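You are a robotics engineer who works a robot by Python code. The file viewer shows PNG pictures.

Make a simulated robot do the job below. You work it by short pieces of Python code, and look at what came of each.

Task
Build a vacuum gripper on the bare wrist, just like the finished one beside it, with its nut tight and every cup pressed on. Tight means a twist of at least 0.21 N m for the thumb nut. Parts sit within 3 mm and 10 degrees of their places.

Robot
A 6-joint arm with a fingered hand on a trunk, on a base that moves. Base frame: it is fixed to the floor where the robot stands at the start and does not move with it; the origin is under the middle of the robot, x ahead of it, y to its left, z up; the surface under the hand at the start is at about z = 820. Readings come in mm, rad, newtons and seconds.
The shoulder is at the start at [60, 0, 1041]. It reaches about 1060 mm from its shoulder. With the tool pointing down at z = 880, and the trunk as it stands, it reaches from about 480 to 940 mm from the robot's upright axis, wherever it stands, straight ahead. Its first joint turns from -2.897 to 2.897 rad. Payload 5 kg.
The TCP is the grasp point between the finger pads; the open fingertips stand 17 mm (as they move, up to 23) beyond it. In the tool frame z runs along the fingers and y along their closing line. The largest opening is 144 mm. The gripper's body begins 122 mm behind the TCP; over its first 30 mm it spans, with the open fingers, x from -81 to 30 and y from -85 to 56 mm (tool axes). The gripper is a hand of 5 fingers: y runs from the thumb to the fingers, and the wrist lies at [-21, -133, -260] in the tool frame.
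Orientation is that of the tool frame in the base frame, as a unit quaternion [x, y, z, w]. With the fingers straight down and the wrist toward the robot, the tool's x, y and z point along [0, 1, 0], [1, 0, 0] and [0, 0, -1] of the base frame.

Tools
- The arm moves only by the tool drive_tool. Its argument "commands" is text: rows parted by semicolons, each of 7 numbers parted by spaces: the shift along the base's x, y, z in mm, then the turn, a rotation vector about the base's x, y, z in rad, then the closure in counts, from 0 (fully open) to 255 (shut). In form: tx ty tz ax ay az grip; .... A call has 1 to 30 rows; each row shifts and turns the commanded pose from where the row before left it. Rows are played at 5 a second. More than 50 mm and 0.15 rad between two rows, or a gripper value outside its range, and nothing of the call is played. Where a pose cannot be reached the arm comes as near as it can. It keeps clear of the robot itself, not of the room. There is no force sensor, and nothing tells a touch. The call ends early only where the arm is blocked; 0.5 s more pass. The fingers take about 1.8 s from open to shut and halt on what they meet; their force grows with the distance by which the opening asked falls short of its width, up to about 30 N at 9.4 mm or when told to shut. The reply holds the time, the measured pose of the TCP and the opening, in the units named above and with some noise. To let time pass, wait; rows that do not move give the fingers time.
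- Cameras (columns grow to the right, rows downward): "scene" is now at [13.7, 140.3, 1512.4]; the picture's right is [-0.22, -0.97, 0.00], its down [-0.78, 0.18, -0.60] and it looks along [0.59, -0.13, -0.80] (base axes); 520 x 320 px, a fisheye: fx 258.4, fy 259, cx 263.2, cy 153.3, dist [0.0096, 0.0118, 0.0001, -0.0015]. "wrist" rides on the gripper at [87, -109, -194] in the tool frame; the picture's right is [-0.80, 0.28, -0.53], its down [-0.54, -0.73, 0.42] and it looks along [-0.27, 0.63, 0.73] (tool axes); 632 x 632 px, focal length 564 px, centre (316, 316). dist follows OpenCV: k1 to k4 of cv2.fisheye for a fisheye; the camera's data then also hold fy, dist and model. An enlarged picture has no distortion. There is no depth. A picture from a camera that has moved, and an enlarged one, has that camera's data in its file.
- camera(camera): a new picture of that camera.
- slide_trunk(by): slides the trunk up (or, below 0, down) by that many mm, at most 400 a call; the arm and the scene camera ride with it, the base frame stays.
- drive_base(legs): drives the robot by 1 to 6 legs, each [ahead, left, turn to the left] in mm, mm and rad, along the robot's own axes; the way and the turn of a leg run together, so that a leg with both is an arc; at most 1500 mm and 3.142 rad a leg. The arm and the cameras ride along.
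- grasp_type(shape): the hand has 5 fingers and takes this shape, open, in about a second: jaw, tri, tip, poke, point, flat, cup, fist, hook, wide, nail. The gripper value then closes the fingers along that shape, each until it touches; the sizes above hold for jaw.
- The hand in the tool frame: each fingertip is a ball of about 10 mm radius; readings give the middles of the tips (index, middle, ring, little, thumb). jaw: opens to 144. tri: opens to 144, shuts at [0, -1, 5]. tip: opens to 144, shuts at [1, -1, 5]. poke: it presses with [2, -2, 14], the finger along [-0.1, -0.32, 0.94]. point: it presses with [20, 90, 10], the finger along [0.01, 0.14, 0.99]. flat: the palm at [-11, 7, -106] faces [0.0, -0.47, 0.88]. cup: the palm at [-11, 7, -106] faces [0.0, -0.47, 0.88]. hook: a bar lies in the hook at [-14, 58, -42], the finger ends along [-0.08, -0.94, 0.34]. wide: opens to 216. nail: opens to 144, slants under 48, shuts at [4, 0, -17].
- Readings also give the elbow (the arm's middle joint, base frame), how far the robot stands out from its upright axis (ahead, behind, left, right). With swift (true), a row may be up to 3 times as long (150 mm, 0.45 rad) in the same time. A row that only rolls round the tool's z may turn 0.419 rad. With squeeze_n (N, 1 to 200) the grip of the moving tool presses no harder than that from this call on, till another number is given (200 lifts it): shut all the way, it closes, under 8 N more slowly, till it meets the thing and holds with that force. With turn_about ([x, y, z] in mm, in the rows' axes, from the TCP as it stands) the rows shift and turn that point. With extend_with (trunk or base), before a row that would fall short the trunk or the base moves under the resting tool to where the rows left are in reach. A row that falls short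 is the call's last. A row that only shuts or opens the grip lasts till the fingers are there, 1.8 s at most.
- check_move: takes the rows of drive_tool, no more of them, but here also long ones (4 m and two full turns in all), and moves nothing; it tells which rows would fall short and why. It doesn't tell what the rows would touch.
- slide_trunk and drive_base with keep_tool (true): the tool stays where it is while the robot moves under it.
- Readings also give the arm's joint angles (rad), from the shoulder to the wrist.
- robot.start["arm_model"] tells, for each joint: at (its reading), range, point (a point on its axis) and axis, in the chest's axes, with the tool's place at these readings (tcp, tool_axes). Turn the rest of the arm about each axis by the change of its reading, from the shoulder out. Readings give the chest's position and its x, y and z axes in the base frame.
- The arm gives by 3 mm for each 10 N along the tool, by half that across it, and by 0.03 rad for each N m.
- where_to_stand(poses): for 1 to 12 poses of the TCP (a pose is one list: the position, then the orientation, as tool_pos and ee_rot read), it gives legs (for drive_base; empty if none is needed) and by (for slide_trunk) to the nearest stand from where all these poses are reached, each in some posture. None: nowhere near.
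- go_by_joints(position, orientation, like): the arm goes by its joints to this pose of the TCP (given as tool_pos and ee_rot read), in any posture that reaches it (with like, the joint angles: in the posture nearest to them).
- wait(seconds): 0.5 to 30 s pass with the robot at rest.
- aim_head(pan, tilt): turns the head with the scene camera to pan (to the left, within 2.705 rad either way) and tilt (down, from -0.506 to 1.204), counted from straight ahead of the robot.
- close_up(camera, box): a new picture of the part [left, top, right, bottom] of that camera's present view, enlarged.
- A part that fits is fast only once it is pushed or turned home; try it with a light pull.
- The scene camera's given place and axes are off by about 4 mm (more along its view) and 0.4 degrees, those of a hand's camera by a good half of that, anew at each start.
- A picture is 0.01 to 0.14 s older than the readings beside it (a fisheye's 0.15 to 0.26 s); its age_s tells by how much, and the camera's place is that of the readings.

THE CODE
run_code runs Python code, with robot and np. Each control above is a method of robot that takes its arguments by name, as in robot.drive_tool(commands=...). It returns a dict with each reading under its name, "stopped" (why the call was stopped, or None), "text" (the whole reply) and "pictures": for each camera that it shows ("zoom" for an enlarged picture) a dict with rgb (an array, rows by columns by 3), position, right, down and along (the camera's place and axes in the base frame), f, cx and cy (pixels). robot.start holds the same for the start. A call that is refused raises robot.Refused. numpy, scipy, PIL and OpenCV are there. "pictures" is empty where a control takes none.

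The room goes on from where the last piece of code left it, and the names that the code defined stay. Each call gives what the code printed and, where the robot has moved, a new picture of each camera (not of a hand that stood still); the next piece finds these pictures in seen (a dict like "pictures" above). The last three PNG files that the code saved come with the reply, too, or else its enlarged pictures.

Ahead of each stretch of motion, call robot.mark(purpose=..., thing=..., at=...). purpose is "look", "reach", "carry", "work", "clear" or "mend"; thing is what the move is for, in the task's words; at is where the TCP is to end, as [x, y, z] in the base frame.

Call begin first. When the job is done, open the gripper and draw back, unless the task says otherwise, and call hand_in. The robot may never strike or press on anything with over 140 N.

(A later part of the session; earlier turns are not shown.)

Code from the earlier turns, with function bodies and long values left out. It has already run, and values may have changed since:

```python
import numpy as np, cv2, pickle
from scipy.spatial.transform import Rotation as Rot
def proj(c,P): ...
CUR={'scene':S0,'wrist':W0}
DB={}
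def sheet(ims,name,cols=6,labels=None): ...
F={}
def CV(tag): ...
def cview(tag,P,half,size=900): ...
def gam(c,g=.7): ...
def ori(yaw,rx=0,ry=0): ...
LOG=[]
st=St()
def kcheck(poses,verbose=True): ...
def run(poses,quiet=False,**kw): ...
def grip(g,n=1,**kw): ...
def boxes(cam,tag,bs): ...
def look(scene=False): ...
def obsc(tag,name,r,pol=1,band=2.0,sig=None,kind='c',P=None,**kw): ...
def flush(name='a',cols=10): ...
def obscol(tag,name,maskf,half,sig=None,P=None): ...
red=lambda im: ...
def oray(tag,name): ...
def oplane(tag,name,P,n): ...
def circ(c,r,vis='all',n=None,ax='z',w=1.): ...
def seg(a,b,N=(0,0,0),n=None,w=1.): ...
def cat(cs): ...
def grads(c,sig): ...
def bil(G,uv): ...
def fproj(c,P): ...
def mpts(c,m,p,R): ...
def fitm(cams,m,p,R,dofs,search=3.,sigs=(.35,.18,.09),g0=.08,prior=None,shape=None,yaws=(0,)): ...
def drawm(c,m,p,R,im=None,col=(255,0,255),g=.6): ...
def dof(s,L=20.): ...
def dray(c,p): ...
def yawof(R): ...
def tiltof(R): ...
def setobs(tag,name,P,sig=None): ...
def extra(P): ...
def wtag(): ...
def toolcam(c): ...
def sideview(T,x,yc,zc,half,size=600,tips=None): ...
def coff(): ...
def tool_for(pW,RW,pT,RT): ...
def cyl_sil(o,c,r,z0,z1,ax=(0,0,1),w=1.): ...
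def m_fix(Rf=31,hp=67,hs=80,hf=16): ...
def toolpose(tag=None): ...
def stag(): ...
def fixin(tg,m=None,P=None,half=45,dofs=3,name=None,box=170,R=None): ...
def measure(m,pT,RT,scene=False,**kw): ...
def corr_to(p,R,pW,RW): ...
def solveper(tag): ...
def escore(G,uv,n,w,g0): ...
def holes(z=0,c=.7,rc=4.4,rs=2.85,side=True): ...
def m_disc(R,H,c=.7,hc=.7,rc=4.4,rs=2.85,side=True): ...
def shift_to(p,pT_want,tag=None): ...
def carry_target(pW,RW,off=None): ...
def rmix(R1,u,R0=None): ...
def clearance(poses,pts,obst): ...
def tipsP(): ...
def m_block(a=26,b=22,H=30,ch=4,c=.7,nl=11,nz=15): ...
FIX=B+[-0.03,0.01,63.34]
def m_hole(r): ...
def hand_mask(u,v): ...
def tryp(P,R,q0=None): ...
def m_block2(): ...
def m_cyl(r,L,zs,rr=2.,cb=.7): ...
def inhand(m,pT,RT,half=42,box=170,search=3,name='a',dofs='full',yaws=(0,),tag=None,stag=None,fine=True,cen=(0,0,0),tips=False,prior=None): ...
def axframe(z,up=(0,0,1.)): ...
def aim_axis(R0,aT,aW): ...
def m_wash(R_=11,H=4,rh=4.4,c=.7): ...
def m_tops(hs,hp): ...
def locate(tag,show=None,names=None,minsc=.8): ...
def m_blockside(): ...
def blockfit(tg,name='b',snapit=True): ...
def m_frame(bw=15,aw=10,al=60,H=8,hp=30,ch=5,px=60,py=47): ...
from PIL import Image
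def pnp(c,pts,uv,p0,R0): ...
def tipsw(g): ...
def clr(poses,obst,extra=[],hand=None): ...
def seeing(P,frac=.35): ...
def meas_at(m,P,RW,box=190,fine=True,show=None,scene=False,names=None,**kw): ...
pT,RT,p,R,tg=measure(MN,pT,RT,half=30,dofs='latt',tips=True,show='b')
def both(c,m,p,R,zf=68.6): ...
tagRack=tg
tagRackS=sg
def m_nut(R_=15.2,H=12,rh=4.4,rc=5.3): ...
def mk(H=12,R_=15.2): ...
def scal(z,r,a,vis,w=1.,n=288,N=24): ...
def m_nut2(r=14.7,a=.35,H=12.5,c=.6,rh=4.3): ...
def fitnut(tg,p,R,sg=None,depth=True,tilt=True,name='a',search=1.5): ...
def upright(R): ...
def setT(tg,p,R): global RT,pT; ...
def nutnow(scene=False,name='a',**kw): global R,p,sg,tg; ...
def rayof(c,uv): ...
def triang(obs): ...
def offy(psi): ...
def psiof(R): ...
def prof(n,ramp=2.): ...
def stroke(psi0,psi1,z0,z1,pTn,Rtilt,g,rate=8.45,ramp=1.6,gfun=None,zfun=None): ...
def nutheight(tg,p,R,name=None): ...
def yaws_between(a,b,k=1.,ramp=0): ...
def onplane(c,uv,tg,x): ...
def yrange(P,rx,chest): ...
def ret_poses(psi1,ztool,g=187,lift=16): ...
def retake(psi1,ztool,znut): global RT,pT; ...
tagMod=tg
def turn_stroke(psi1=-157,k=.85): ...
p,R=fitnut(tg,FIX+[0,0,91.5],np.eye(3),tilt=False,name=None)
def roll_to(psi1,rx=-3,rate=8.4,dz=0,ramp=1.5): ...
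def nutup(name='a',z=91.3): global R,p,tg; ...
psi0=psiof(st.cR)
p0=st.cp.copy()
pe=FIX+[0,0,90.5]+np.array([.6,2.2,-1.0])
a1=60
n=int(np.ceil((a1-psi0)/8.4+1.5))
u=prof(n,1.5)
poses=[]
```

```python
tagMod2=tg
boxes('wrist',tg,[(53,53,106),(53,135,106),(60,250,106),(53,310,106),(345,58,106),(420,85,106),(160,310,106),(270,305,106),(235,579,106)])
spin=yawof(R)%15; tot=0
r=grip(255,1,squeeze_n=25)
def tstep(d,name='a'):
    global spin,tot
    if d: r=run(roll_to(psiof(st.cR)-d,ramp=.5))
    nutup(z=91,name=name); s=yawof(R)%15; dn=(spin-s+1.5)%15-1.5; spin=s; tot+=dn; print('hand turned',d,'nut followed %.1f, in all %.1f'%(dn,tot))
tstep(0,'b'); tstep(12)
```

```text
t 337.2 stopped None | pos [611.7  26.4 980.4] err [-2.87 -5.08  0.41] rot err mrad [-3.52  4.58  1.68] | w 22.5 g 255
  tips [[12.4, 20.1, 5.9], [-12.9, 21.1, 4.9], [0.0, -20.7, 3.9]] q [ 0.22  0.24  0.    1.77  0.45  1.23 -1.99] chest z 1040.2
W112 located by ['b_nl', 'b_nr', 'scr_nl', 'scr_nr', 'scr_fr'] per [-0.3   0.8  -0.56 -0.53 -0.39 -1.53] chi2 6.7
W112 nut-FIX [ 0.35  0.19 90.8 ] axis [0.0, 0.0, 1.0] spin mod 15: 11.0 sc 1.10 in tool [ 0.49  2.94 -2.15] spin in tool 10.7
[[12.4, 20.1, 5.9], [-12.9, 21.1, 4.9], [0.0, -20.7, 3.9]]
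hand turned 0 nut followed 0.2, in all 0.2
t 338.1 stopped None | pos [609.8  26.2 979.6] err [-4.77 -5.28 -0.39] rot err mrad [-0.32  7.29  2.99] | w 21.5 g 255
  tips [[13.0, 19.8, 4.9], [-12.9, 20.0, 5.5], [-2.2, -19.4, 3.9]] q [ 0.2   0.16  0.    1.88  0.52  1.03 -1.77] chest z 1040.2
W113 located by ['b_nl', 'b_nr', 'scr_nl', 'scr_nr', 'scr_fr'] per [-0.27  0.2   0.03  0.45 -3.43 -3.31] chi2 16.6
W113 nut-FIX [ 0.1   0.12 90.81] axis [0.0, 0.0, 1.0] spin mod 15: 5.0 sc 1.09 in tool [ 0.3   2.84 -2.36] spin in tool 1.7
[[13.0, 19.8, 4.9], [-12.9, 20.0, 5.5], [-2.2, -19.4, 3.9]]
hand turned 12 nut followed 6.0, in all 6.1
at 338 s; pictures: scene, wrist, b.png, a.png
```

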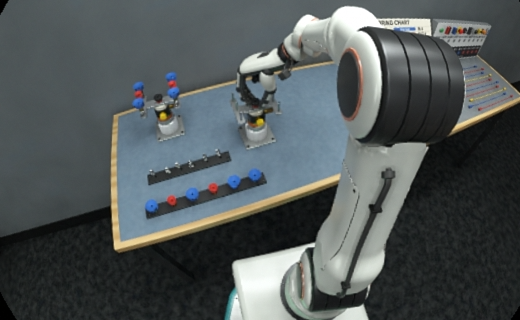

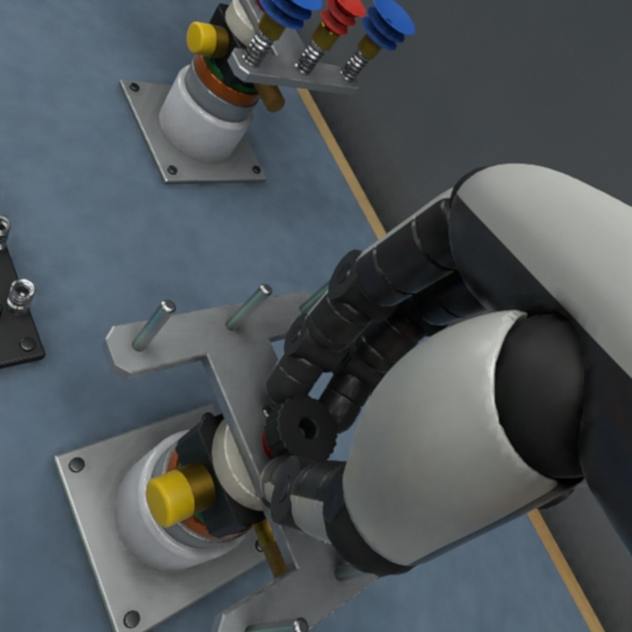

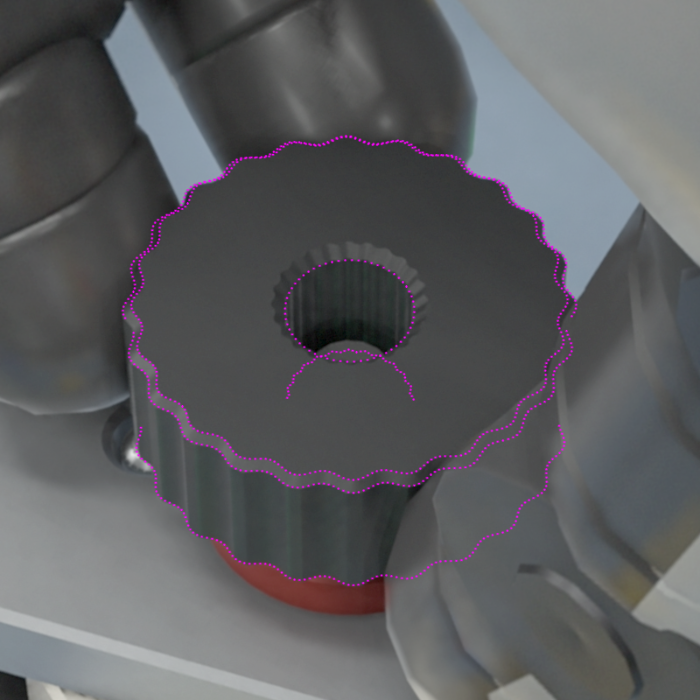

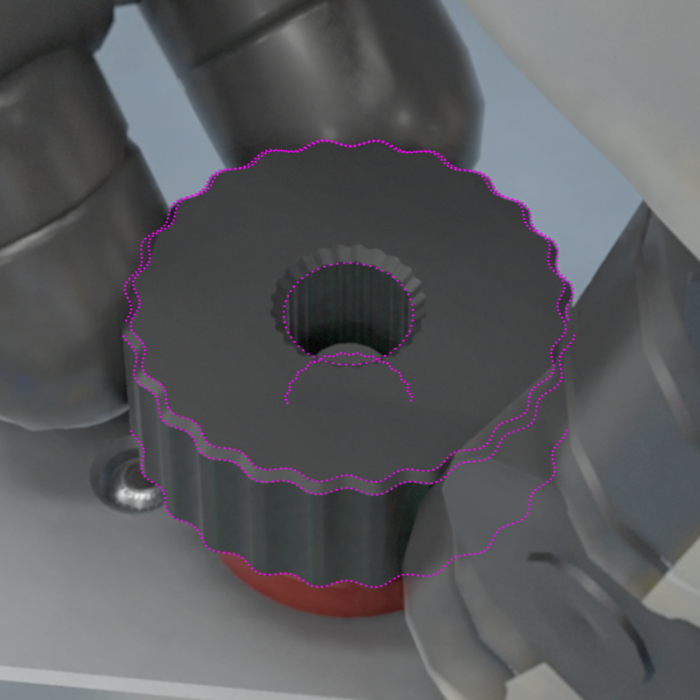

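```python
tstep(13)
```

```text
t 339.3 stopped None | pos [609.5  26.7 979.7] err [-5.07 -4.78 -0.29] rot err mrad [4.11 4.67 5.95] | w 21.4 g 255
  tips [[13.1, 18.7, 5.4], [-12.9, 20.0, 5.5], [-1.7, -21.4, 4.2]] q [ 0.17  0.09  0.    1.97  0.56  0.83 -1.5 ] chest z 1040.2
W114 located by ['b_fl', 'b_nl', 'scr_nl', 'scr_nr', 'scr_fr'] per [-0.45  0.45 -0.48  0.56 -1.4  -1.84] chi2 6.6
W114 nut-FIX [ 0.48  0.06 90.53] axis [0.0, 0.0, 1.0] spin mod 15: 9.0 sc 1.07 in tool [ 0.2   3.   -2.05] spin in tool 3.7
[[13.1, 18.7, 5.4], [-12.9, 20.0, 5.5], [-1.7, -21.4, 4.2]]
hand turned 13 nut followed 11.0, in all 17.1
at 339 s; pictures: scene, wrist, a.png
```

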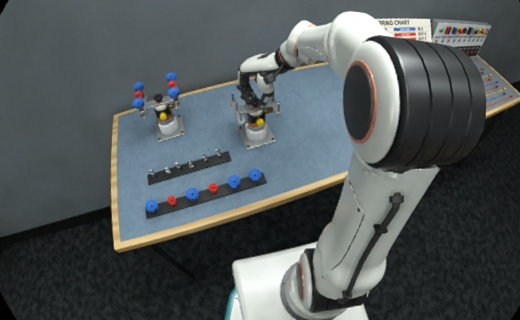

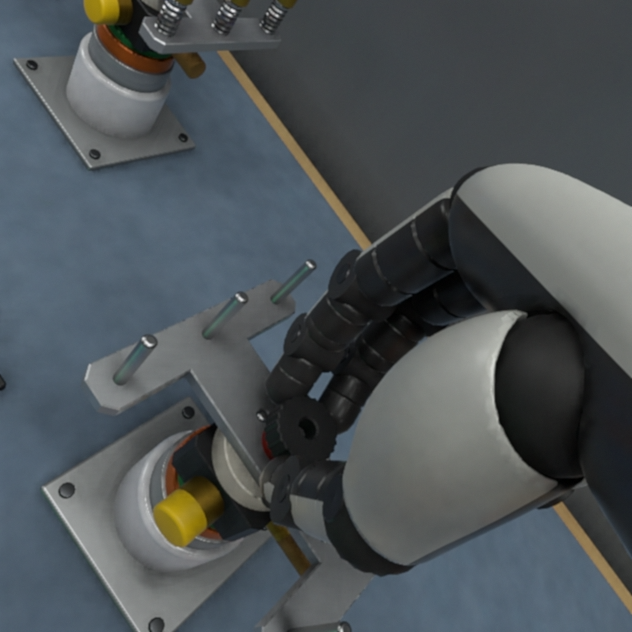

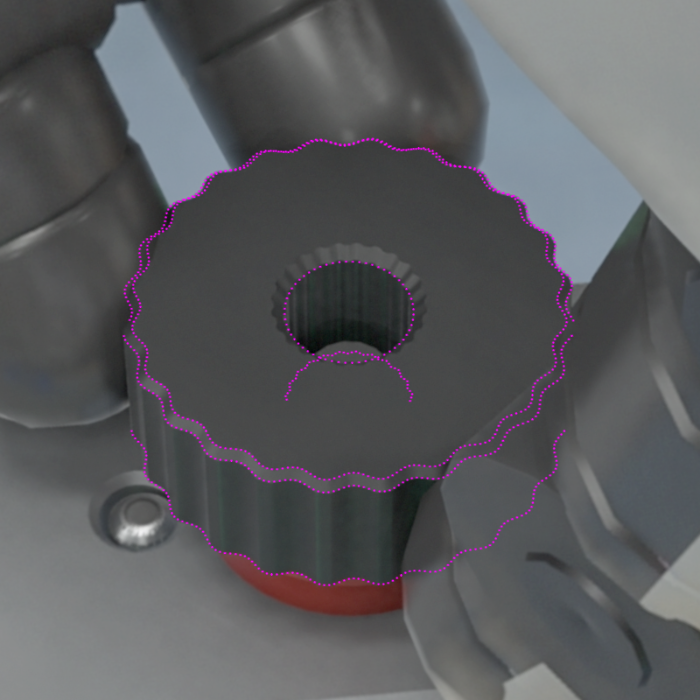

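```python
def tstep(d,name='a',**kw):
    global spin,tot
    if d: r=run(roll_to(psiof(st.cR)-d,ramp=1),**kw)
    nutup(z=90.7,name=name); s=yawof(R)%15; lag=(d-(spin-s)+1.5)%15-1.5; spin=s; tot+=d-lag; print('hand turned',d,'lag %.1f (mod 15), nut in all %.1f'%(lag,tot))
tstep(27)
```

```text
t 340.6 stopped None | pos [610.7  29.  980.1] err [-3.87 -2.48  0.11] rot err mrad [2.9  5.76 4.9 ] | w 21.3 g 255
  tips [[12.9, 17.9, 4.4], [-12.9, 20.9, 4.6], [0.2, -20.5, 3.6]] q [ 0.04 -0.02  0.    2.09  0.18  0.46 -0.53] chest z 1040.8
W115 located by ['b_nl', 'b_nr'] per [ 0.43  0.05  0.04  0.33  0.45 -1.03] chi2 1.7
W115 nut-FIX [-0.   -0.14 91.03] axis [0.0, 0.0, 1.0] spin mod 15: 6.5 sc 0.98 in tool [-0.97  2.77 -2.06] spin in tool 13.2
[[12.9, 17.9, 4.4], [-12.9, 20.9, 4.6], [0.2, -20.5, 3.6]]
hand turned 27 lag 9.5 (mod 15), nut in all 34.7
at 341 s; pictures: scene, wrist, a.png
```

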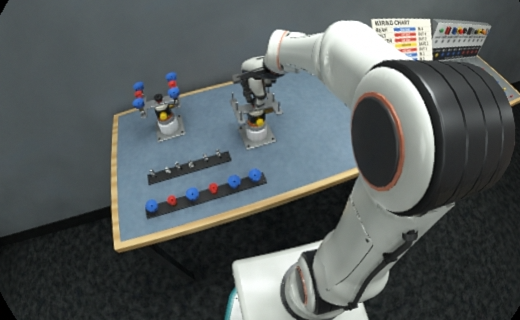

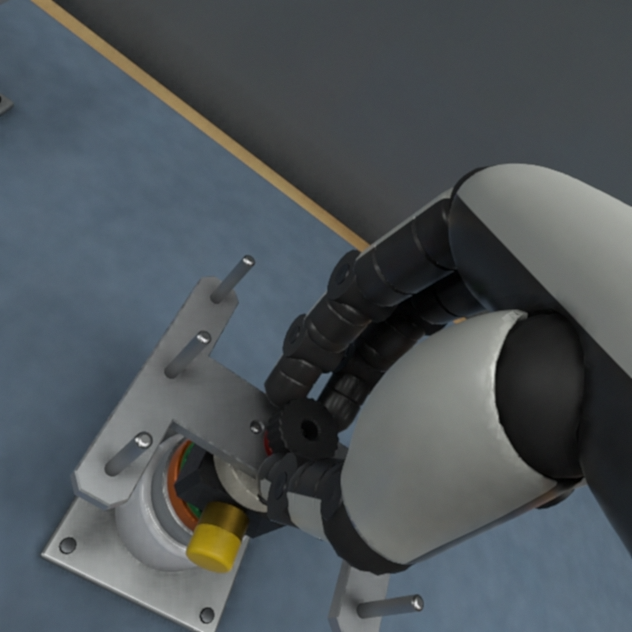

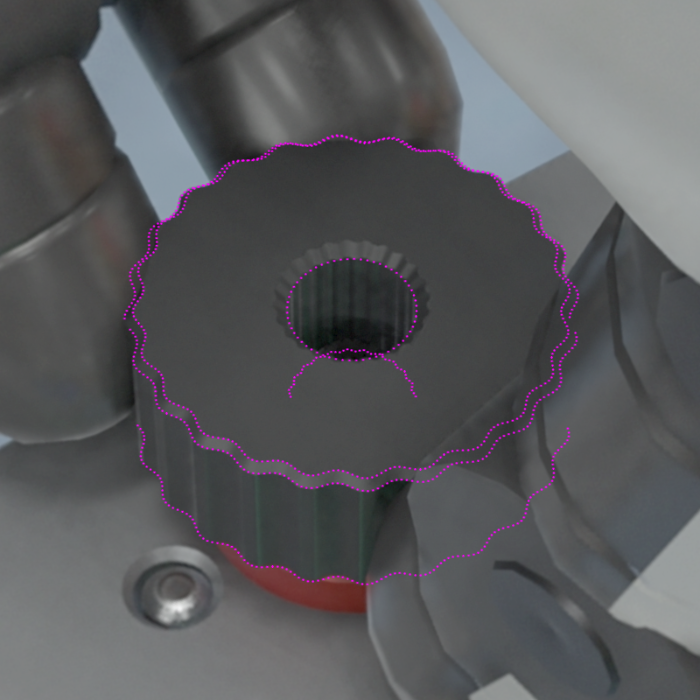

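```python
tstep(12)
```

```text
t 341.5 stopped None | pos [609.4  30.8 979.5] err [-5.17 -0.68 -0.49] rot err mrad [4.6  4.12 7.71] | w 21.3 g 255
  tips [[12.9, 17.9, 4.4], [-12.9, 20.9, 4.6], [-2.9, -20.4, 3.6]] q [-0.04 -0.04  0.    2.11 -0.28  0.44  0.13] chest z 1040.8
W116 located by ['b_nl', 'b_nr'] per [-0.1  -0.06 -0.74  0.13 -0.57 -1.04] chi2 4.0
W116 nut-FIX [-0.05 -0.58 90.57] axis [0.0, 0.0, 1.0] spin mod 15: 14.9 sc 0.98 in tool [-1.36  2.85 -1.79] spin in tool 3.5
[[12.9, 17.9, 4.4], [-12.9, 20.9, 4.6], [-2.9, -20.4, 3.6]]
hand turned 12 lag 5.4 (mod 15), nut in all 41.2
at 341 s; pictures: scene, wrist, a.png
```

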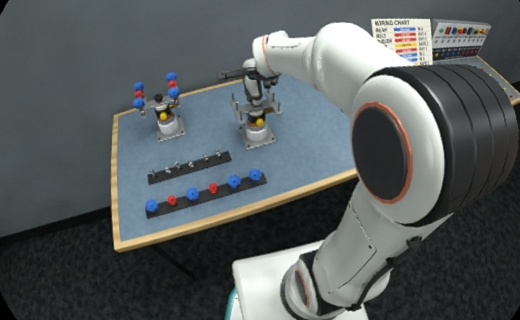

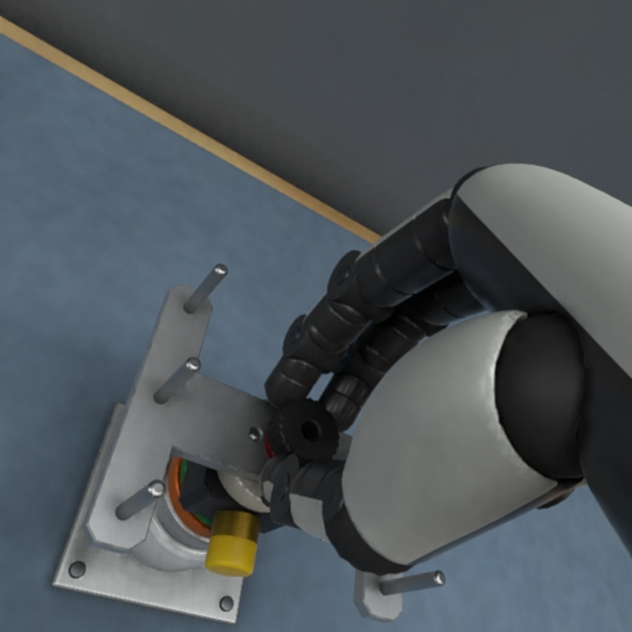

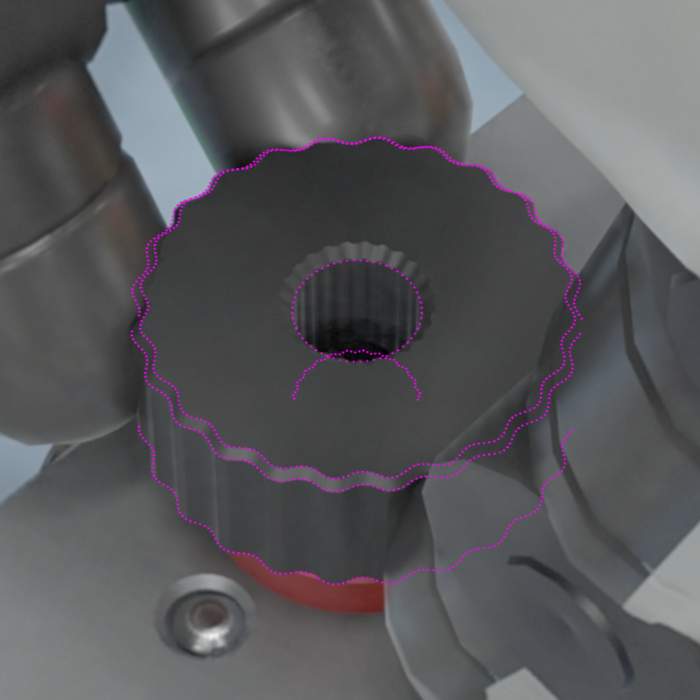

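```python
tstep(13,squeeze_n=200,name=None)
tstep(13)
```

```text
t 342.6 stopped None | pos [609.8  30.7 979.5] err [-4.77 -0.78 -0.49] rot err mrad [5.26 2.98 5.82] | w 20.3 g 255
  tips [[12.2, 18.1, 4.8], [-11.9, 21.1, 4.9], [-2.9, -20.4, 3.6]] q [-0.12 -0.03  0.    2.1  -0.71  0.56  0.7 ] chest z 1040.9
W117 located by ['b_fl', 'b_nl', 'b_nr'] per [-0.45  0.94 -0.07 -0.2  -2.3  -2.91] chi2 14.5
W117 nut-FIX [ 0.52 -0.51 90.48] axis [0.0, 0.0, 1.0] spin mod 15: 5.8 sc 0.97 in tool [-0.99  2.99 -1.38] spin in tool 7.3
[[12.2, 18.1, 4.8], [-11.9, 21.1, 4.9], [-2.9, -20.4, 3.6]]
hand turned 13 lag 3.9 (mod 15), nut in all 50.4
t 343.5 stopped None | pos [610.8  30.9 978.4] err [-3.77 -0.58 -1.59] rot err mrad [ 5.2   1.27 14.52] | w 20.3 g 255
  tips [[12.2, 18.1, 4.8], [-11.9, 21.1, 4.9], [-2.9, -20.4, 3.6]] q [-0.19  0.01  0.    2.06 -0.95  0.75  1.02] chest z 1040.9
W118 located by ['b_fl', 'b_nl'] per [-1.23 -0.11 -0.94  0.16 -3.02 -0.39] chi2 13.6
W118 nut-FIX [ 0.05 -1.09 90.15] axis [0.0, 0.0, 1.0] spin mod 15: 9.5 sc 1.00 in tool [-0.7   2.92 -1.35] spin in tool 8.6
[[12.2, 18.1, 4.8], [-11.9, 21.1, 4.9], [-2.9, -20.4, 3.6]]
hand turned 13 lag 1.8 (mod 15), nut in all 61.6
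at 344 s; pictures: scene, wrist, a.png
```

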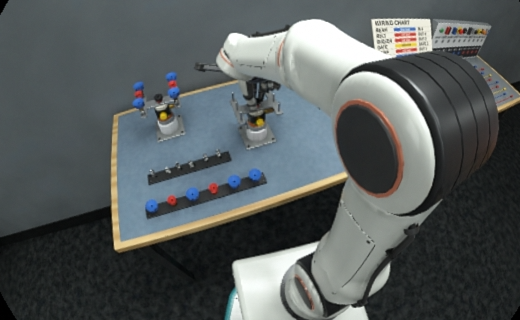

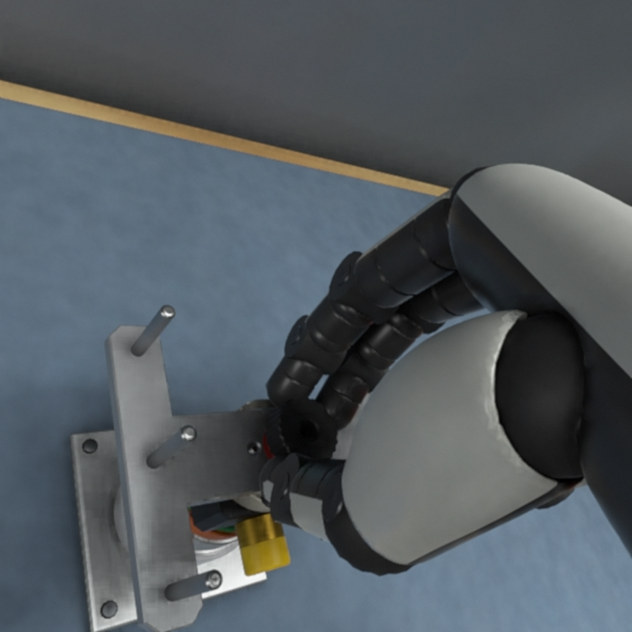

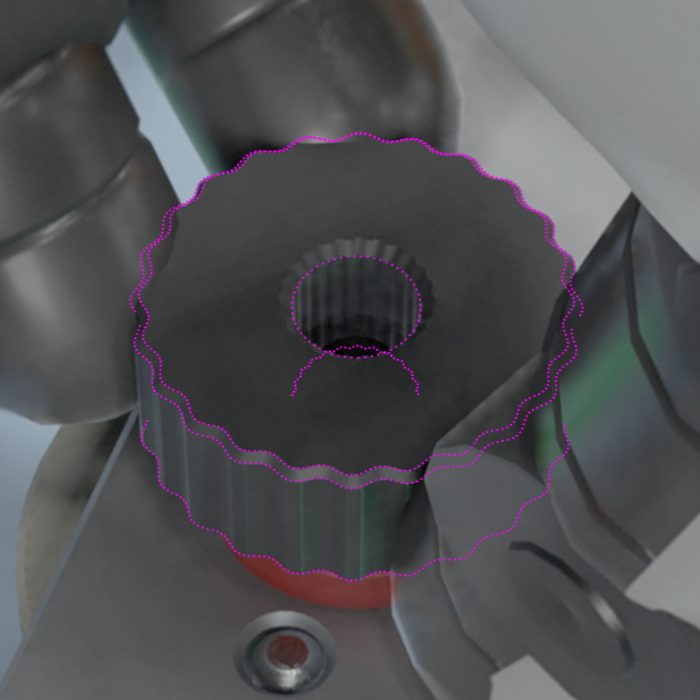

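```python
tstep(13)
print([np.round(1e3*Rot.from_matrix(Rot.from_quat(L['ee_rot']).as_matrix()@L['cR'].T).as_rotvec()[2],1) for L in LOG[-12:]])
```

```text
t 344.7 stopped None | pos [611.   30.9 978.5] err [-3.57 -0.58 -1.49] rot err mrad [ 2.8  -1.76 15.82] | w 20.0 g 255
  tips [[11.9, 19.1, 4.9], [-11.9, 21.1, 4.9], [-2.9, -20.4, 3.6]] q [-0.26  0.06  0.    2.   -1.07  0.97  1.22] chest z 1040.9
W119 located by ['b_fl', 'b_fr'] per [-0.93  0.86 -0.19 -1.52 -1.9  -0.14] chi2 8.3
W119 nut-FIX [ 0.04 -0.12 90.87] axis [0.0, 0.0, 1.0] spin mod 15: 13.5 sc 1.04 in tool [-0.22  2.61 -1.7 ] spin in tool 10.5
[[11.9, 19.1, 4.9], [-11.9, 21.1, 4.9], [-2.9, -20.4, 3.6]]
hand turned 13 lag 2.0 (mod 15), nut in all 72.7
[np.float64(-2.4), np.float64(1.5), np.float64(1.3), np.float64(1.7), np.float64(1.7), np.float64(3.0), np.float64(5.9), np.float64(4.9), np.float64(7.7), np.float64(5.8), np.float64(14.5), np.float64(15.8)]
at 345 s; pictures: scene, wrist, a.png
```

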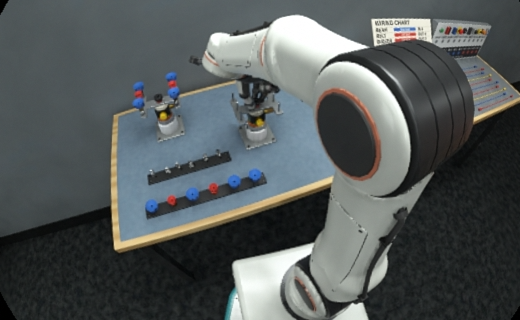

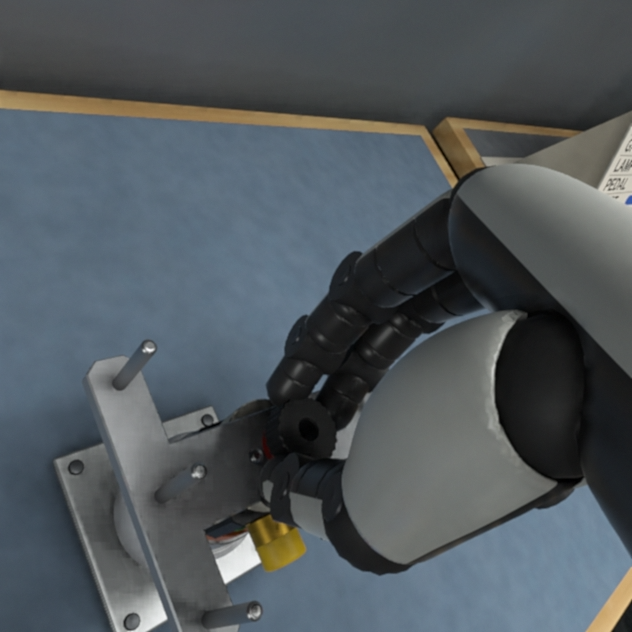

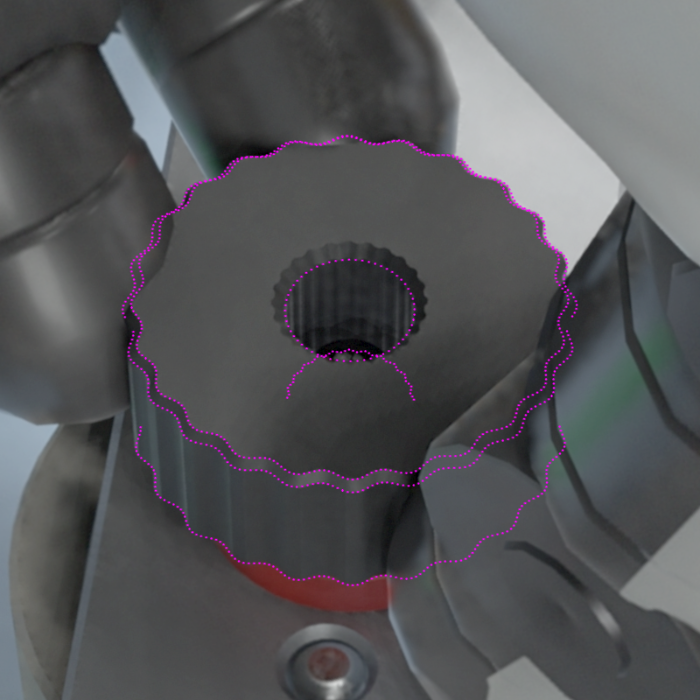

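```python
tstep(10,name=None)
look(); cA=CUR['wrist'].copy(); tgA=tg
r=grip(187,1)
if st.w<33: r=grip(187,2)
nutup(z=90.7)
RA=toolpose(tgA)[1]; RB=toolpose(tg)[1]
print('spring back mrad',1e3*Rot.from_matrix(RB@RA.T).as_rotvec(),'shift',toolpose(tg)[0]-toolpose(tgA)[0],'spin before',spin,'after',yawof(R)%15)
```

```text
t 345.5 stopped None | pos [611.1  30.9 978.7] err [-3.47 -0.58 -1.29] rot err mrad [ 4.85 -3.51 20.64] | w 19.9 g 255
  tips [[12.0, 18.2, 5.4], [-13.0, 19.6, 5.1], [-2.9, -20.4, 3.6]] q [-0.29  0.11  0.    1.94 -1.11  1.13  1.32] chest z 1040.8
W120 located by ['b_fl', 'b_fr'] per [-0.79  0.4  -0.22  0.07 -2.07 -0.95] chi2 6.6
W120 nut-FIX [-0.07 -0.16 90.61] axis [0.0, 0.0, 1.0] spin mod 15: 9.1 sc 1.12 in tool [ 0.02  2.7  -1.47] spin in tool 0.8
[[12.0, 18.2, 5.4], [-13.0, 19.6, 5.1], [-2.9, -20.4, 3.6]]
hand turned 10 lag 5.6 (mod 15), nut in all 77.1
t 347.0 stopped None | pos [612.2  28.2 980.3] err [-2.37 -3.28  0.31] rot err mrad [ 2.61 -2.6   3.51] | w 37.9 g 187
  tips [[12.3, 29.1, 5.9], [-13.0, 29.0, 5.9], [0.1, -31.0, 3.7]] q [-0.29  0.12  0.    1.93 -1.12  1.15  1.32] chest z 1040.9
W121 located by ['b_fl', 'b_fr'] per [-0.37  0.29 -0.31 -0.57 -0.71 -0.  ] chi2 1.4
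W121 nut-FIX [-0.05 -0.3  90.45] axis [0.0, 0.0, 1.0] spin mod 15: 10.2 sc 1.35 in tool [ 1.42  0.8  -1.13] spin in tool 2.9
[[12.3, 29.1, 5.9], [-13.0, 29.0, 5.9], [0.1, -31.0, 3.7]]
spring back mrad [ -4.97   0.86 -17.29] shift [ 0.08 -2.47  0.27] spin before 9.065846421944615 after 10.188467150116685
at 347 s; pictures: scene, wrist, a.png
```

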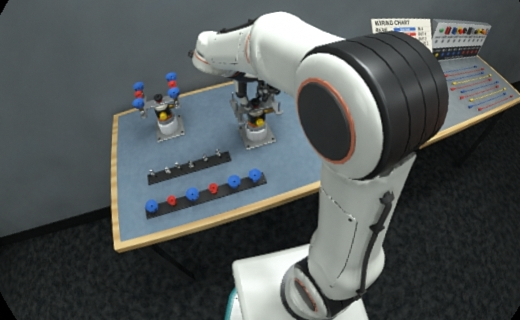

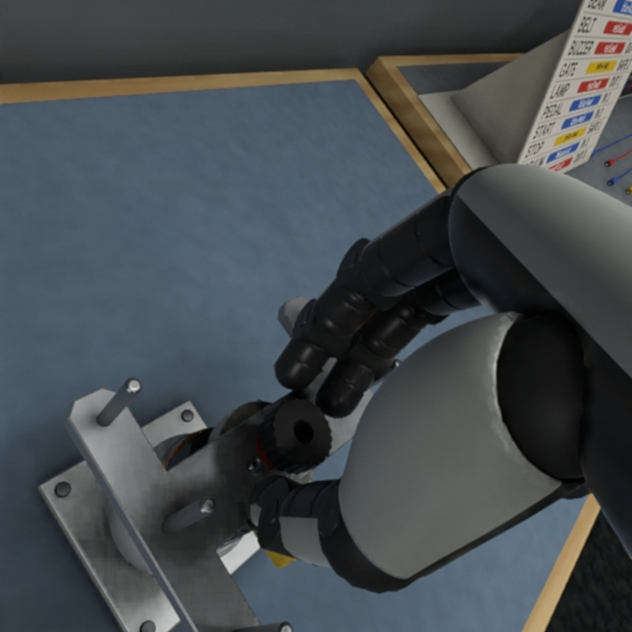

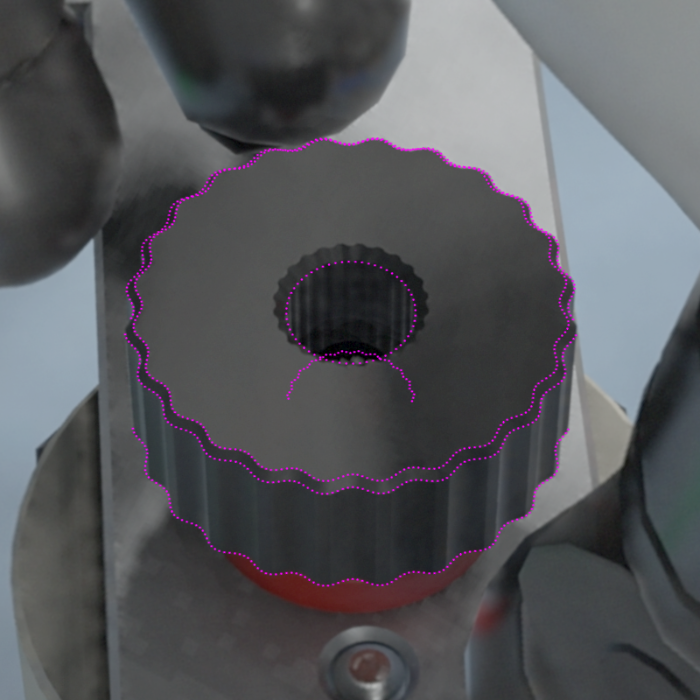

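```python
def raw(tag): 
    return [p_ for p_ in CV(tag)]
print([ (t,len(DB[t])) for t in (tagRack,tagRackS,tagMod,tagMod2)])
# overview, rectified on the plane of the springs' tops
def rect(tag,z,x0=500,x1=610,y0=150,y1=450,s=4):
    ys,xs=np.meshgrid(np.linspace(y1,y0,int((y1-y0)*s)),np.linspace(x1,x0,int((x1-x0)*s)))
    P=np.stack([xs,ys,0*xs+z],-1).reshape(-1,3); out=np.zeros((*xs.shape,3),np.uint8)
    for c in sorted(CV(tag),key=lambda c:c['f']):
        uv=proj(c,P).reshape(*xs.shape,2).astype(np.float32)-.5; H,W=c['rgb'].shape[:2]
        ok=(uv[...,0]>=0)&(uv[...,0]<W-1)&(uv[...,1]>=0)&(uv[...,1]<H-1)&(((P-c['position'])@c['along']).reshape(xs.shape)>0)
        im=cv2.remap(c['rgb'],uv[...,0],uv[...,1],cv2.INTER_LINEAR); out[ok]=im[ok]
    for y in range(y0,y1+1,20): cv2.putText(out,str(y),(int((y1-y)*s)-12,12),0,.4,(255,255,0),1); cv2.line(out,(int((y1-y)*s),14),(int((y1-y)*s),20),(255,255,0))
    for x in range(x0,x1+1,20): cv2.putText(out,str(x),(0,int((x1-x)*s)+4),0,.4,(255,255,0),1)
    return out
Image.fromarray(np.vstack([rect(t,848) for t in (tagRackS,tagMod,tagMod2)])).save('a.png')
```

```text
[('W92', 15), ('S14', 7), ('W101', 14), ('W111', 17)]
at 347 s; pictures: a.png
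```

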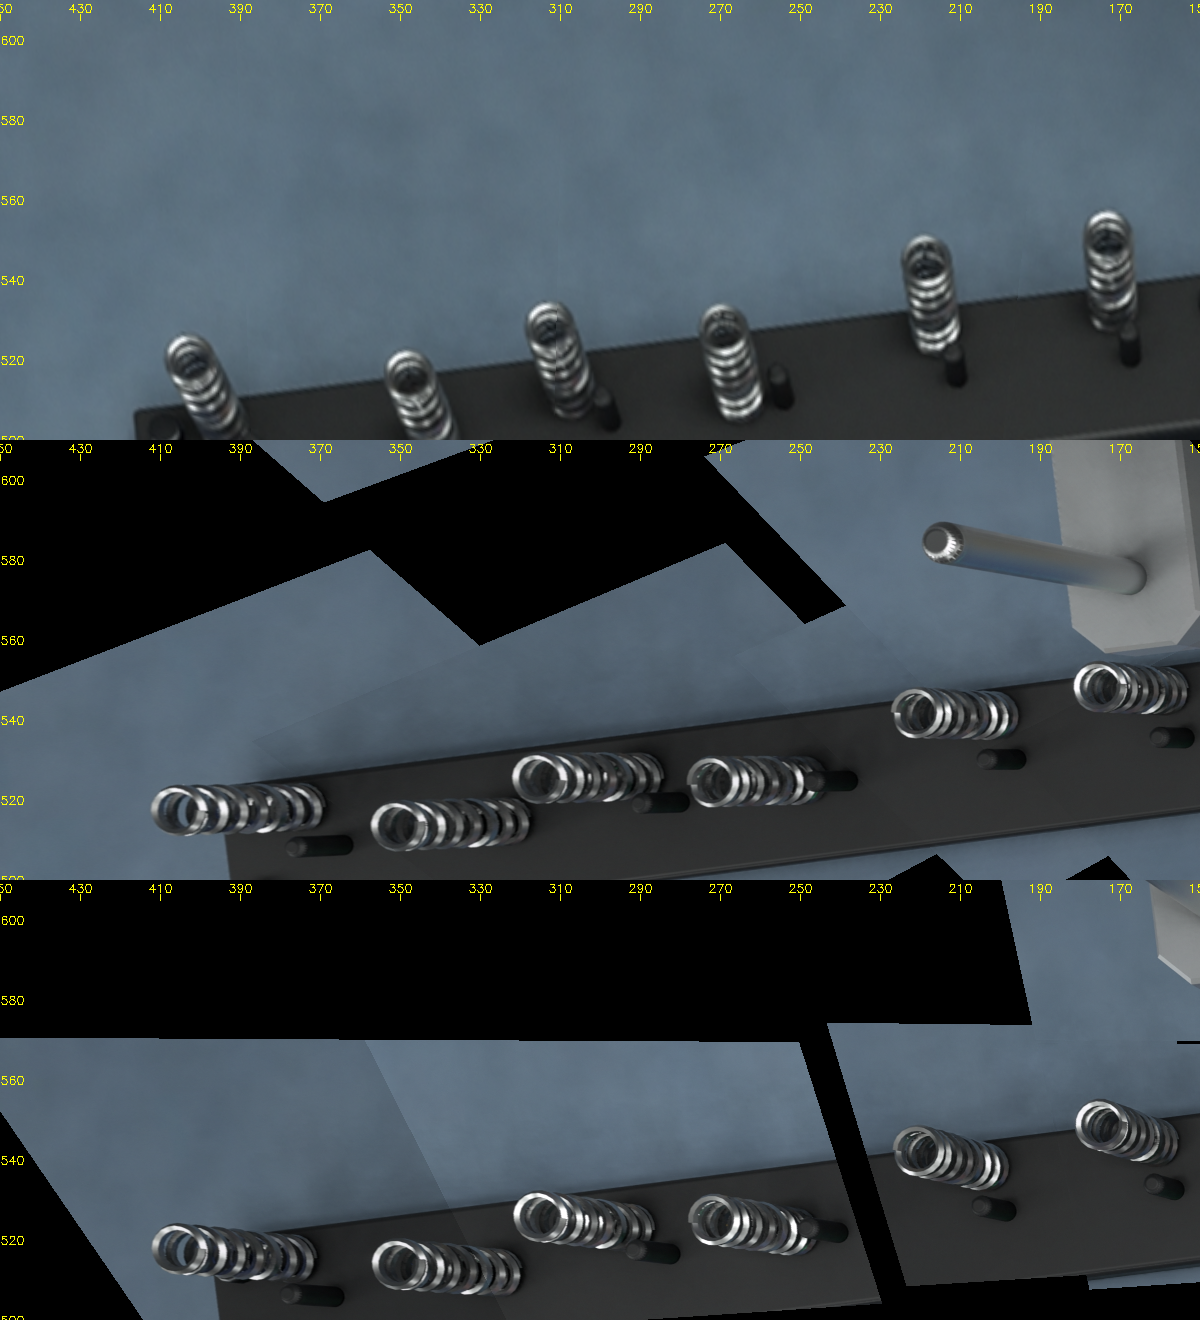

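```python
SP=[np.array([x,y,849.]) for x,y in((518.5,403),(514,348),(526.5,313),(525,269),(542.5,218.5),(549,173))]
print([seeing(P_,.45) for P_ in SP])
Image.fromarray(np.vstack([rect(t,849,x0=480,x1=590) for t in ('S0','W0',tagRack)])).save('a.png')
sheet([gam(cview(t,SP[i]-[0,0,11],20,480),.8) for i in(5,3,1) for t in (tagRackS,tagRack,tagMod,tagMod2)],'b',4)
```

```text
[['S0', 'W16', 'W24', 'S6', 'S11', 'W92', 'S14', 'S15', 'S16', 'S17', 'S18', 'S19', 'W101', 'W111'], ['S0', 'W16', 'W24', 'S6', 'W29', 'S11', 'W92', 'S14', 'S15', 'S16', 'S17', 'S18', 'S19', 'W101', 'W111'], ['S0', 'W16', 'W24', 'S6', 'W29', 'S11', 'W92', 'S14', 'S15', 'S16', 'S17', 'S18', 'S19', 'W101', 'W111'], ['S0', 'W0', 'W16', 'W24', 'S6', 'W29', 'S11', 'W92', 'S14', 'S15', 'S16', 'S17', 'S18', 'S19', 'W101', 'W111'], ['S0', 'W0', 'W16', 'W24', 'W92', 'S14', 'W101', 'W111'], ['S0', 'W0', 'S1', 'W16', 'W24', 'S6', 'S8', 'S9', 'S10', 'S11', 'W92', 'S14', 'S15', 'S16', 'S17', 'S18', 'S19', 'W101', 'W111']]
at 347 s; pictures: a.png, b.png
```

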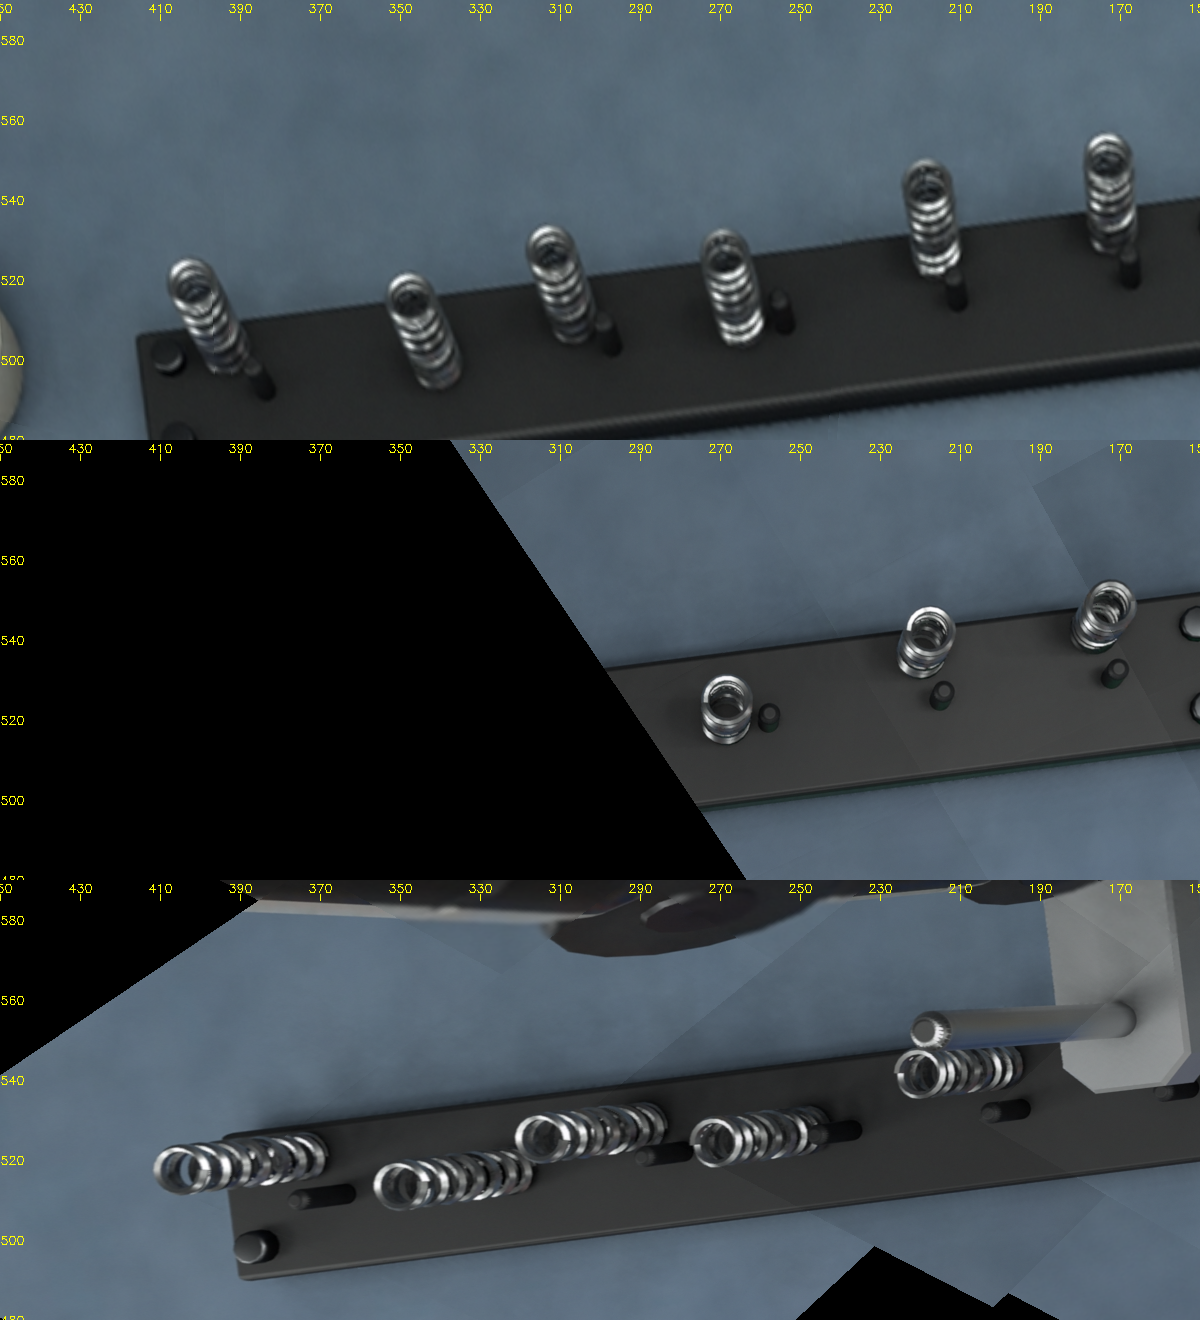

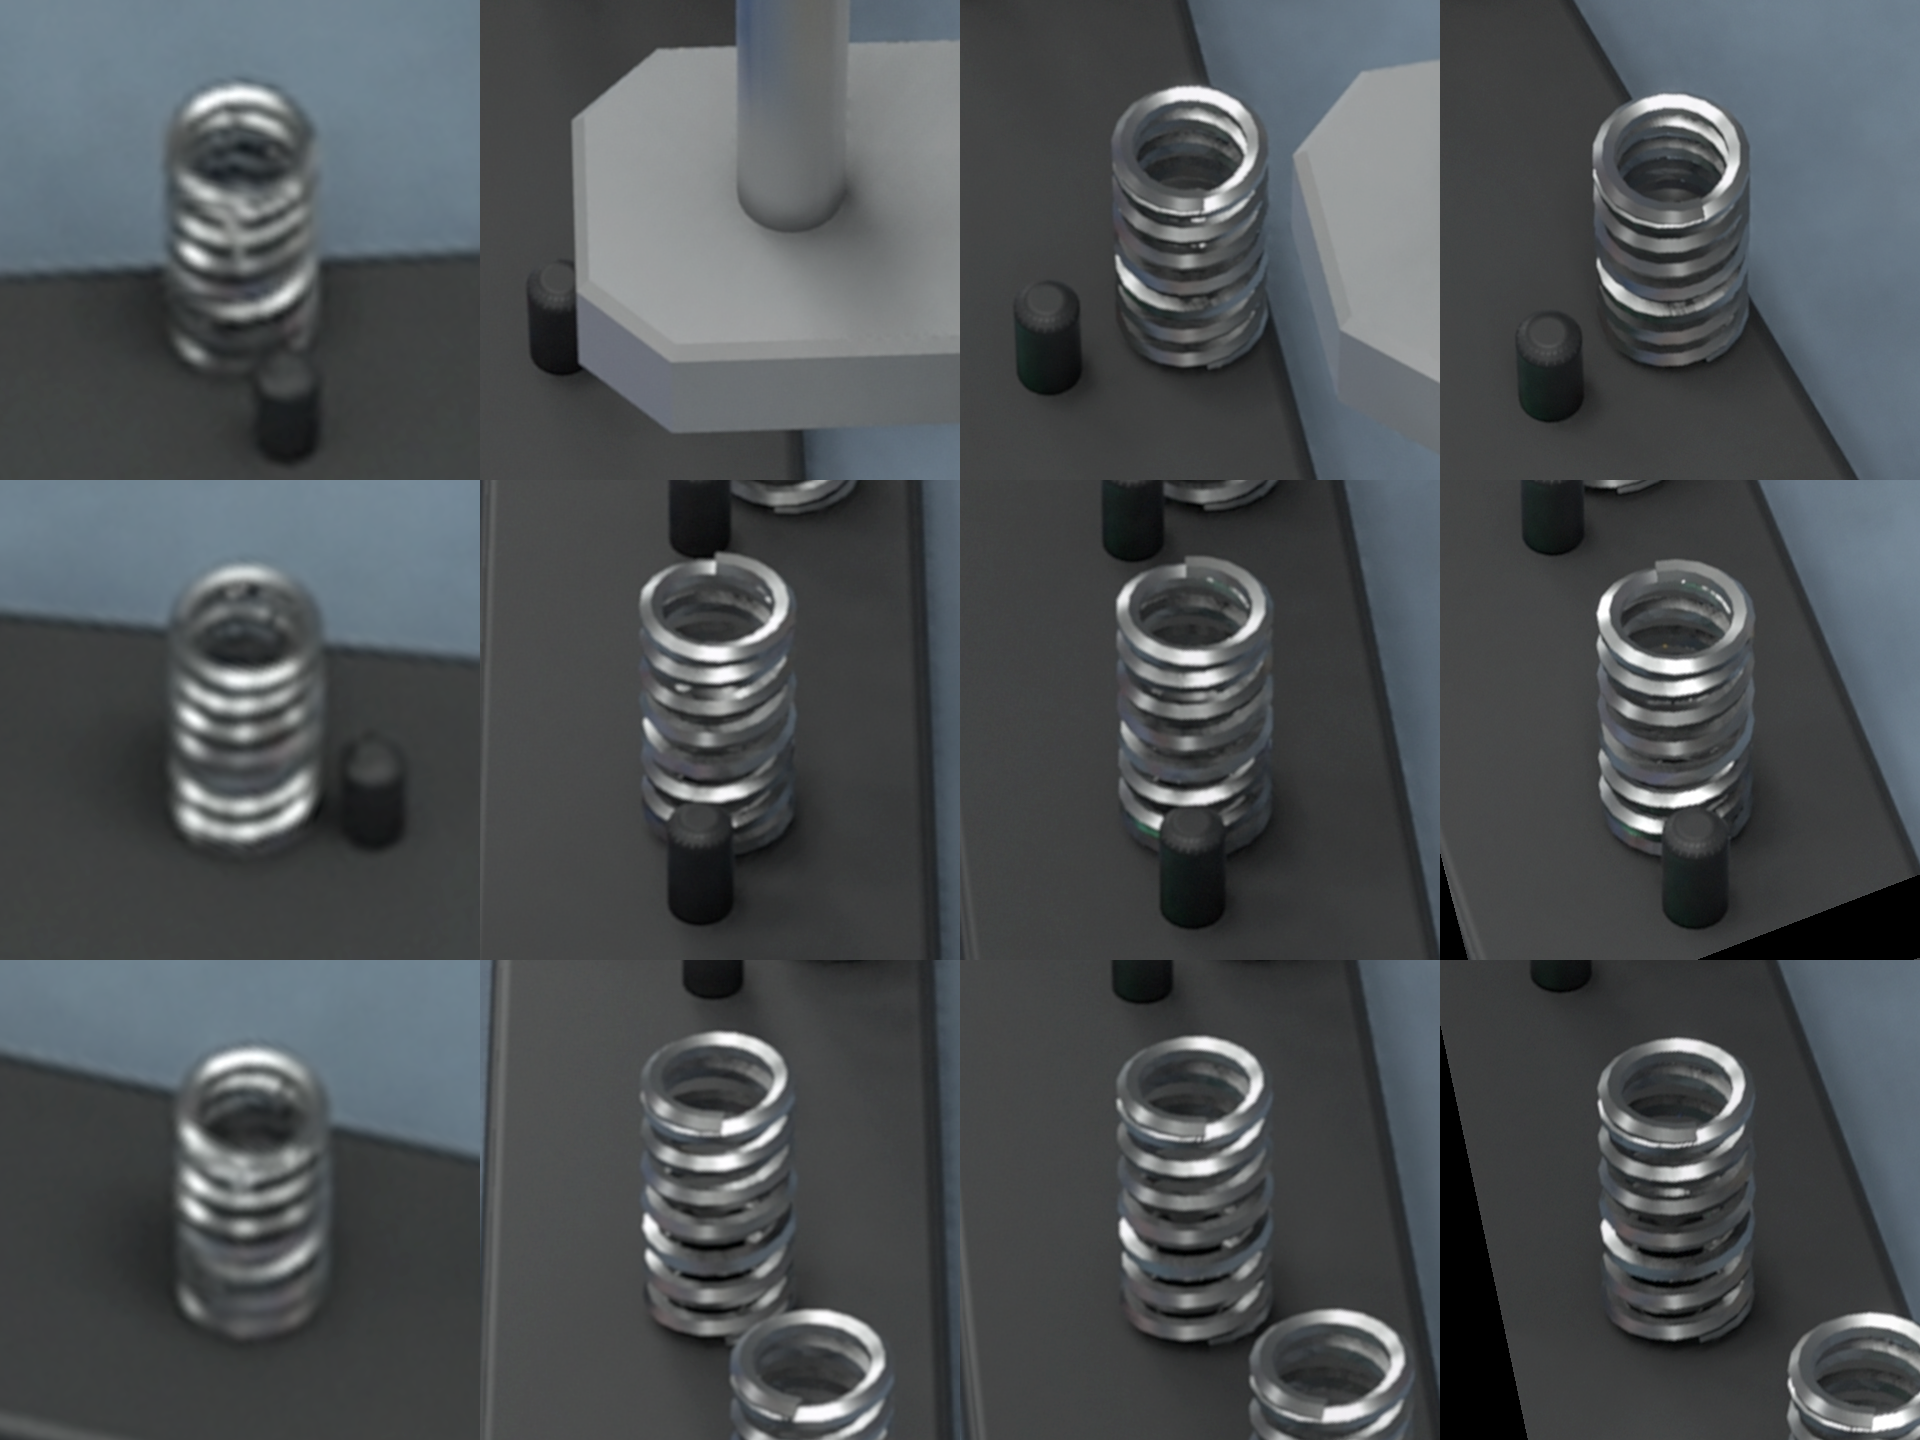

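```python
def m_spring(r=6.4,L=22,ri=4.5):
    base=cat([circ([0,0,-1],r-.1,'far',n=60),circ([0,0,-1],ri,'near',n=48,w=.7),circ([0,0,-1],ri,'far',n=48,w=.3),circ([0,0,-L+.8],r-.2,'near',n=60)])
    def m(o): return cat([base]+cyl_sil(o,[0,0,0],r-.15,-L+1,-1))
    return m
for i in range(6):
    tg_=[t for t in ('S14','W0','W16','W24','W92','W101','W111') if t in seeing(SP[i],.45) and not(i==5 and t=='W92')]
    cs=[cview(t,SP[i]-[0,0,11],18,400) for t in tg_]
    p_,R_,sh,sc=fitm(cs,m_spring,SP[i],np.eye(3),dof('xyz'),search=1.5,sigs=(.4,.25),shape=[6.4,22,4.5]); print(i,tg_,p_,sh,round(sc,2)); SP[i]=p_
sheet([drawm(c,m_spring(*sh),p_,R_,g=.9) for c in cs],'a',6)
K=[F['k%d'%i].copy() for i in range(6)]
print(K,[seeing(P_,.45) for P_ in K]); print([k for k in F if k[0] in 'mc'])
ims=[gam(cview(t,K[i]-[0,0,10],30,600),.8) for i,t in((4,tagRack),(3,tagRack),(5,tagRackS))]
PM=np.array([725,345,990.])
ims+=[gam(cview(t,P_,45,600),.8) for t,P_ in((tagMod2,np.array([690,280,990.])),(tagMod2,np.array([750,290,990.])),(tagMod,np.array([690,400,990.])))]
sheet(ims,'b',3)
```

```text
0 ['S14', 'W16', 'W24', 'W92', 'W101', 'W111'] [517.62 401.47 851.32] [ 6.34 23.67  6.25] 1.43
1 ['S14', 'W16', 'W24', 'W92', 'W101', 'W111'] [513.19 346.87 851.05] [ 6.05 23.01  6.22] 1.44
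2 ['S14', 'W16', 'W24', 'W92', 'W101', 'W111'] [525.56 311.87 850.69] [ 6.53 22.86  3.57] 1.46
3 ['S14', 'W0', 'W16', 'W24', 'W92', 'W101', 'W111'] [524.59 268.29 850.66] [ 6.49 22.29  4.88] 1.4
4 ['S14', 'W0', 'W16', 'W24', 'W92', 'W101', 'W111'] [541.74 217.67 850.36] [ 6.49 22.2   3.17] 1.44
5 ['S14', 'W0', 'W16', 'W24', 'W101', 'W111'] [548.2  172.7  850.47] [ 6.49 22.33  3.91] 1.39
[array([385.94, 395.95, 856.18]), array([394.13, 331.46, 856.18]), array([402.3 , 266.97, 856.19]), array([410.48, 202.51, 856.19]), array([418.66, 138.03, 856.2 ]), array([426.44,  72.51, 854.  ])] [['S0', 'W24', 'W92', 'S14'], ['S0', 'W24', 'W92', 'S14'], ['S0', 'W24', 'W92', 'S14'], ['S0', 'W24', 'W92', 'S14'], ['S0', 'W24', 'W92', 'S14'], ['S0', 'S1', 'S6', 'S8', 'S9', 'S10', 'S11', 'W92', 'S14', 'S15', 'S16', 'S17', 'W97', 'S18', 'S19']]
['c_nl', 'c_ml', 'c_fl', 'c_nr', 'c_mr', 'c_fr']
at 347 s; pictures: b.png
```

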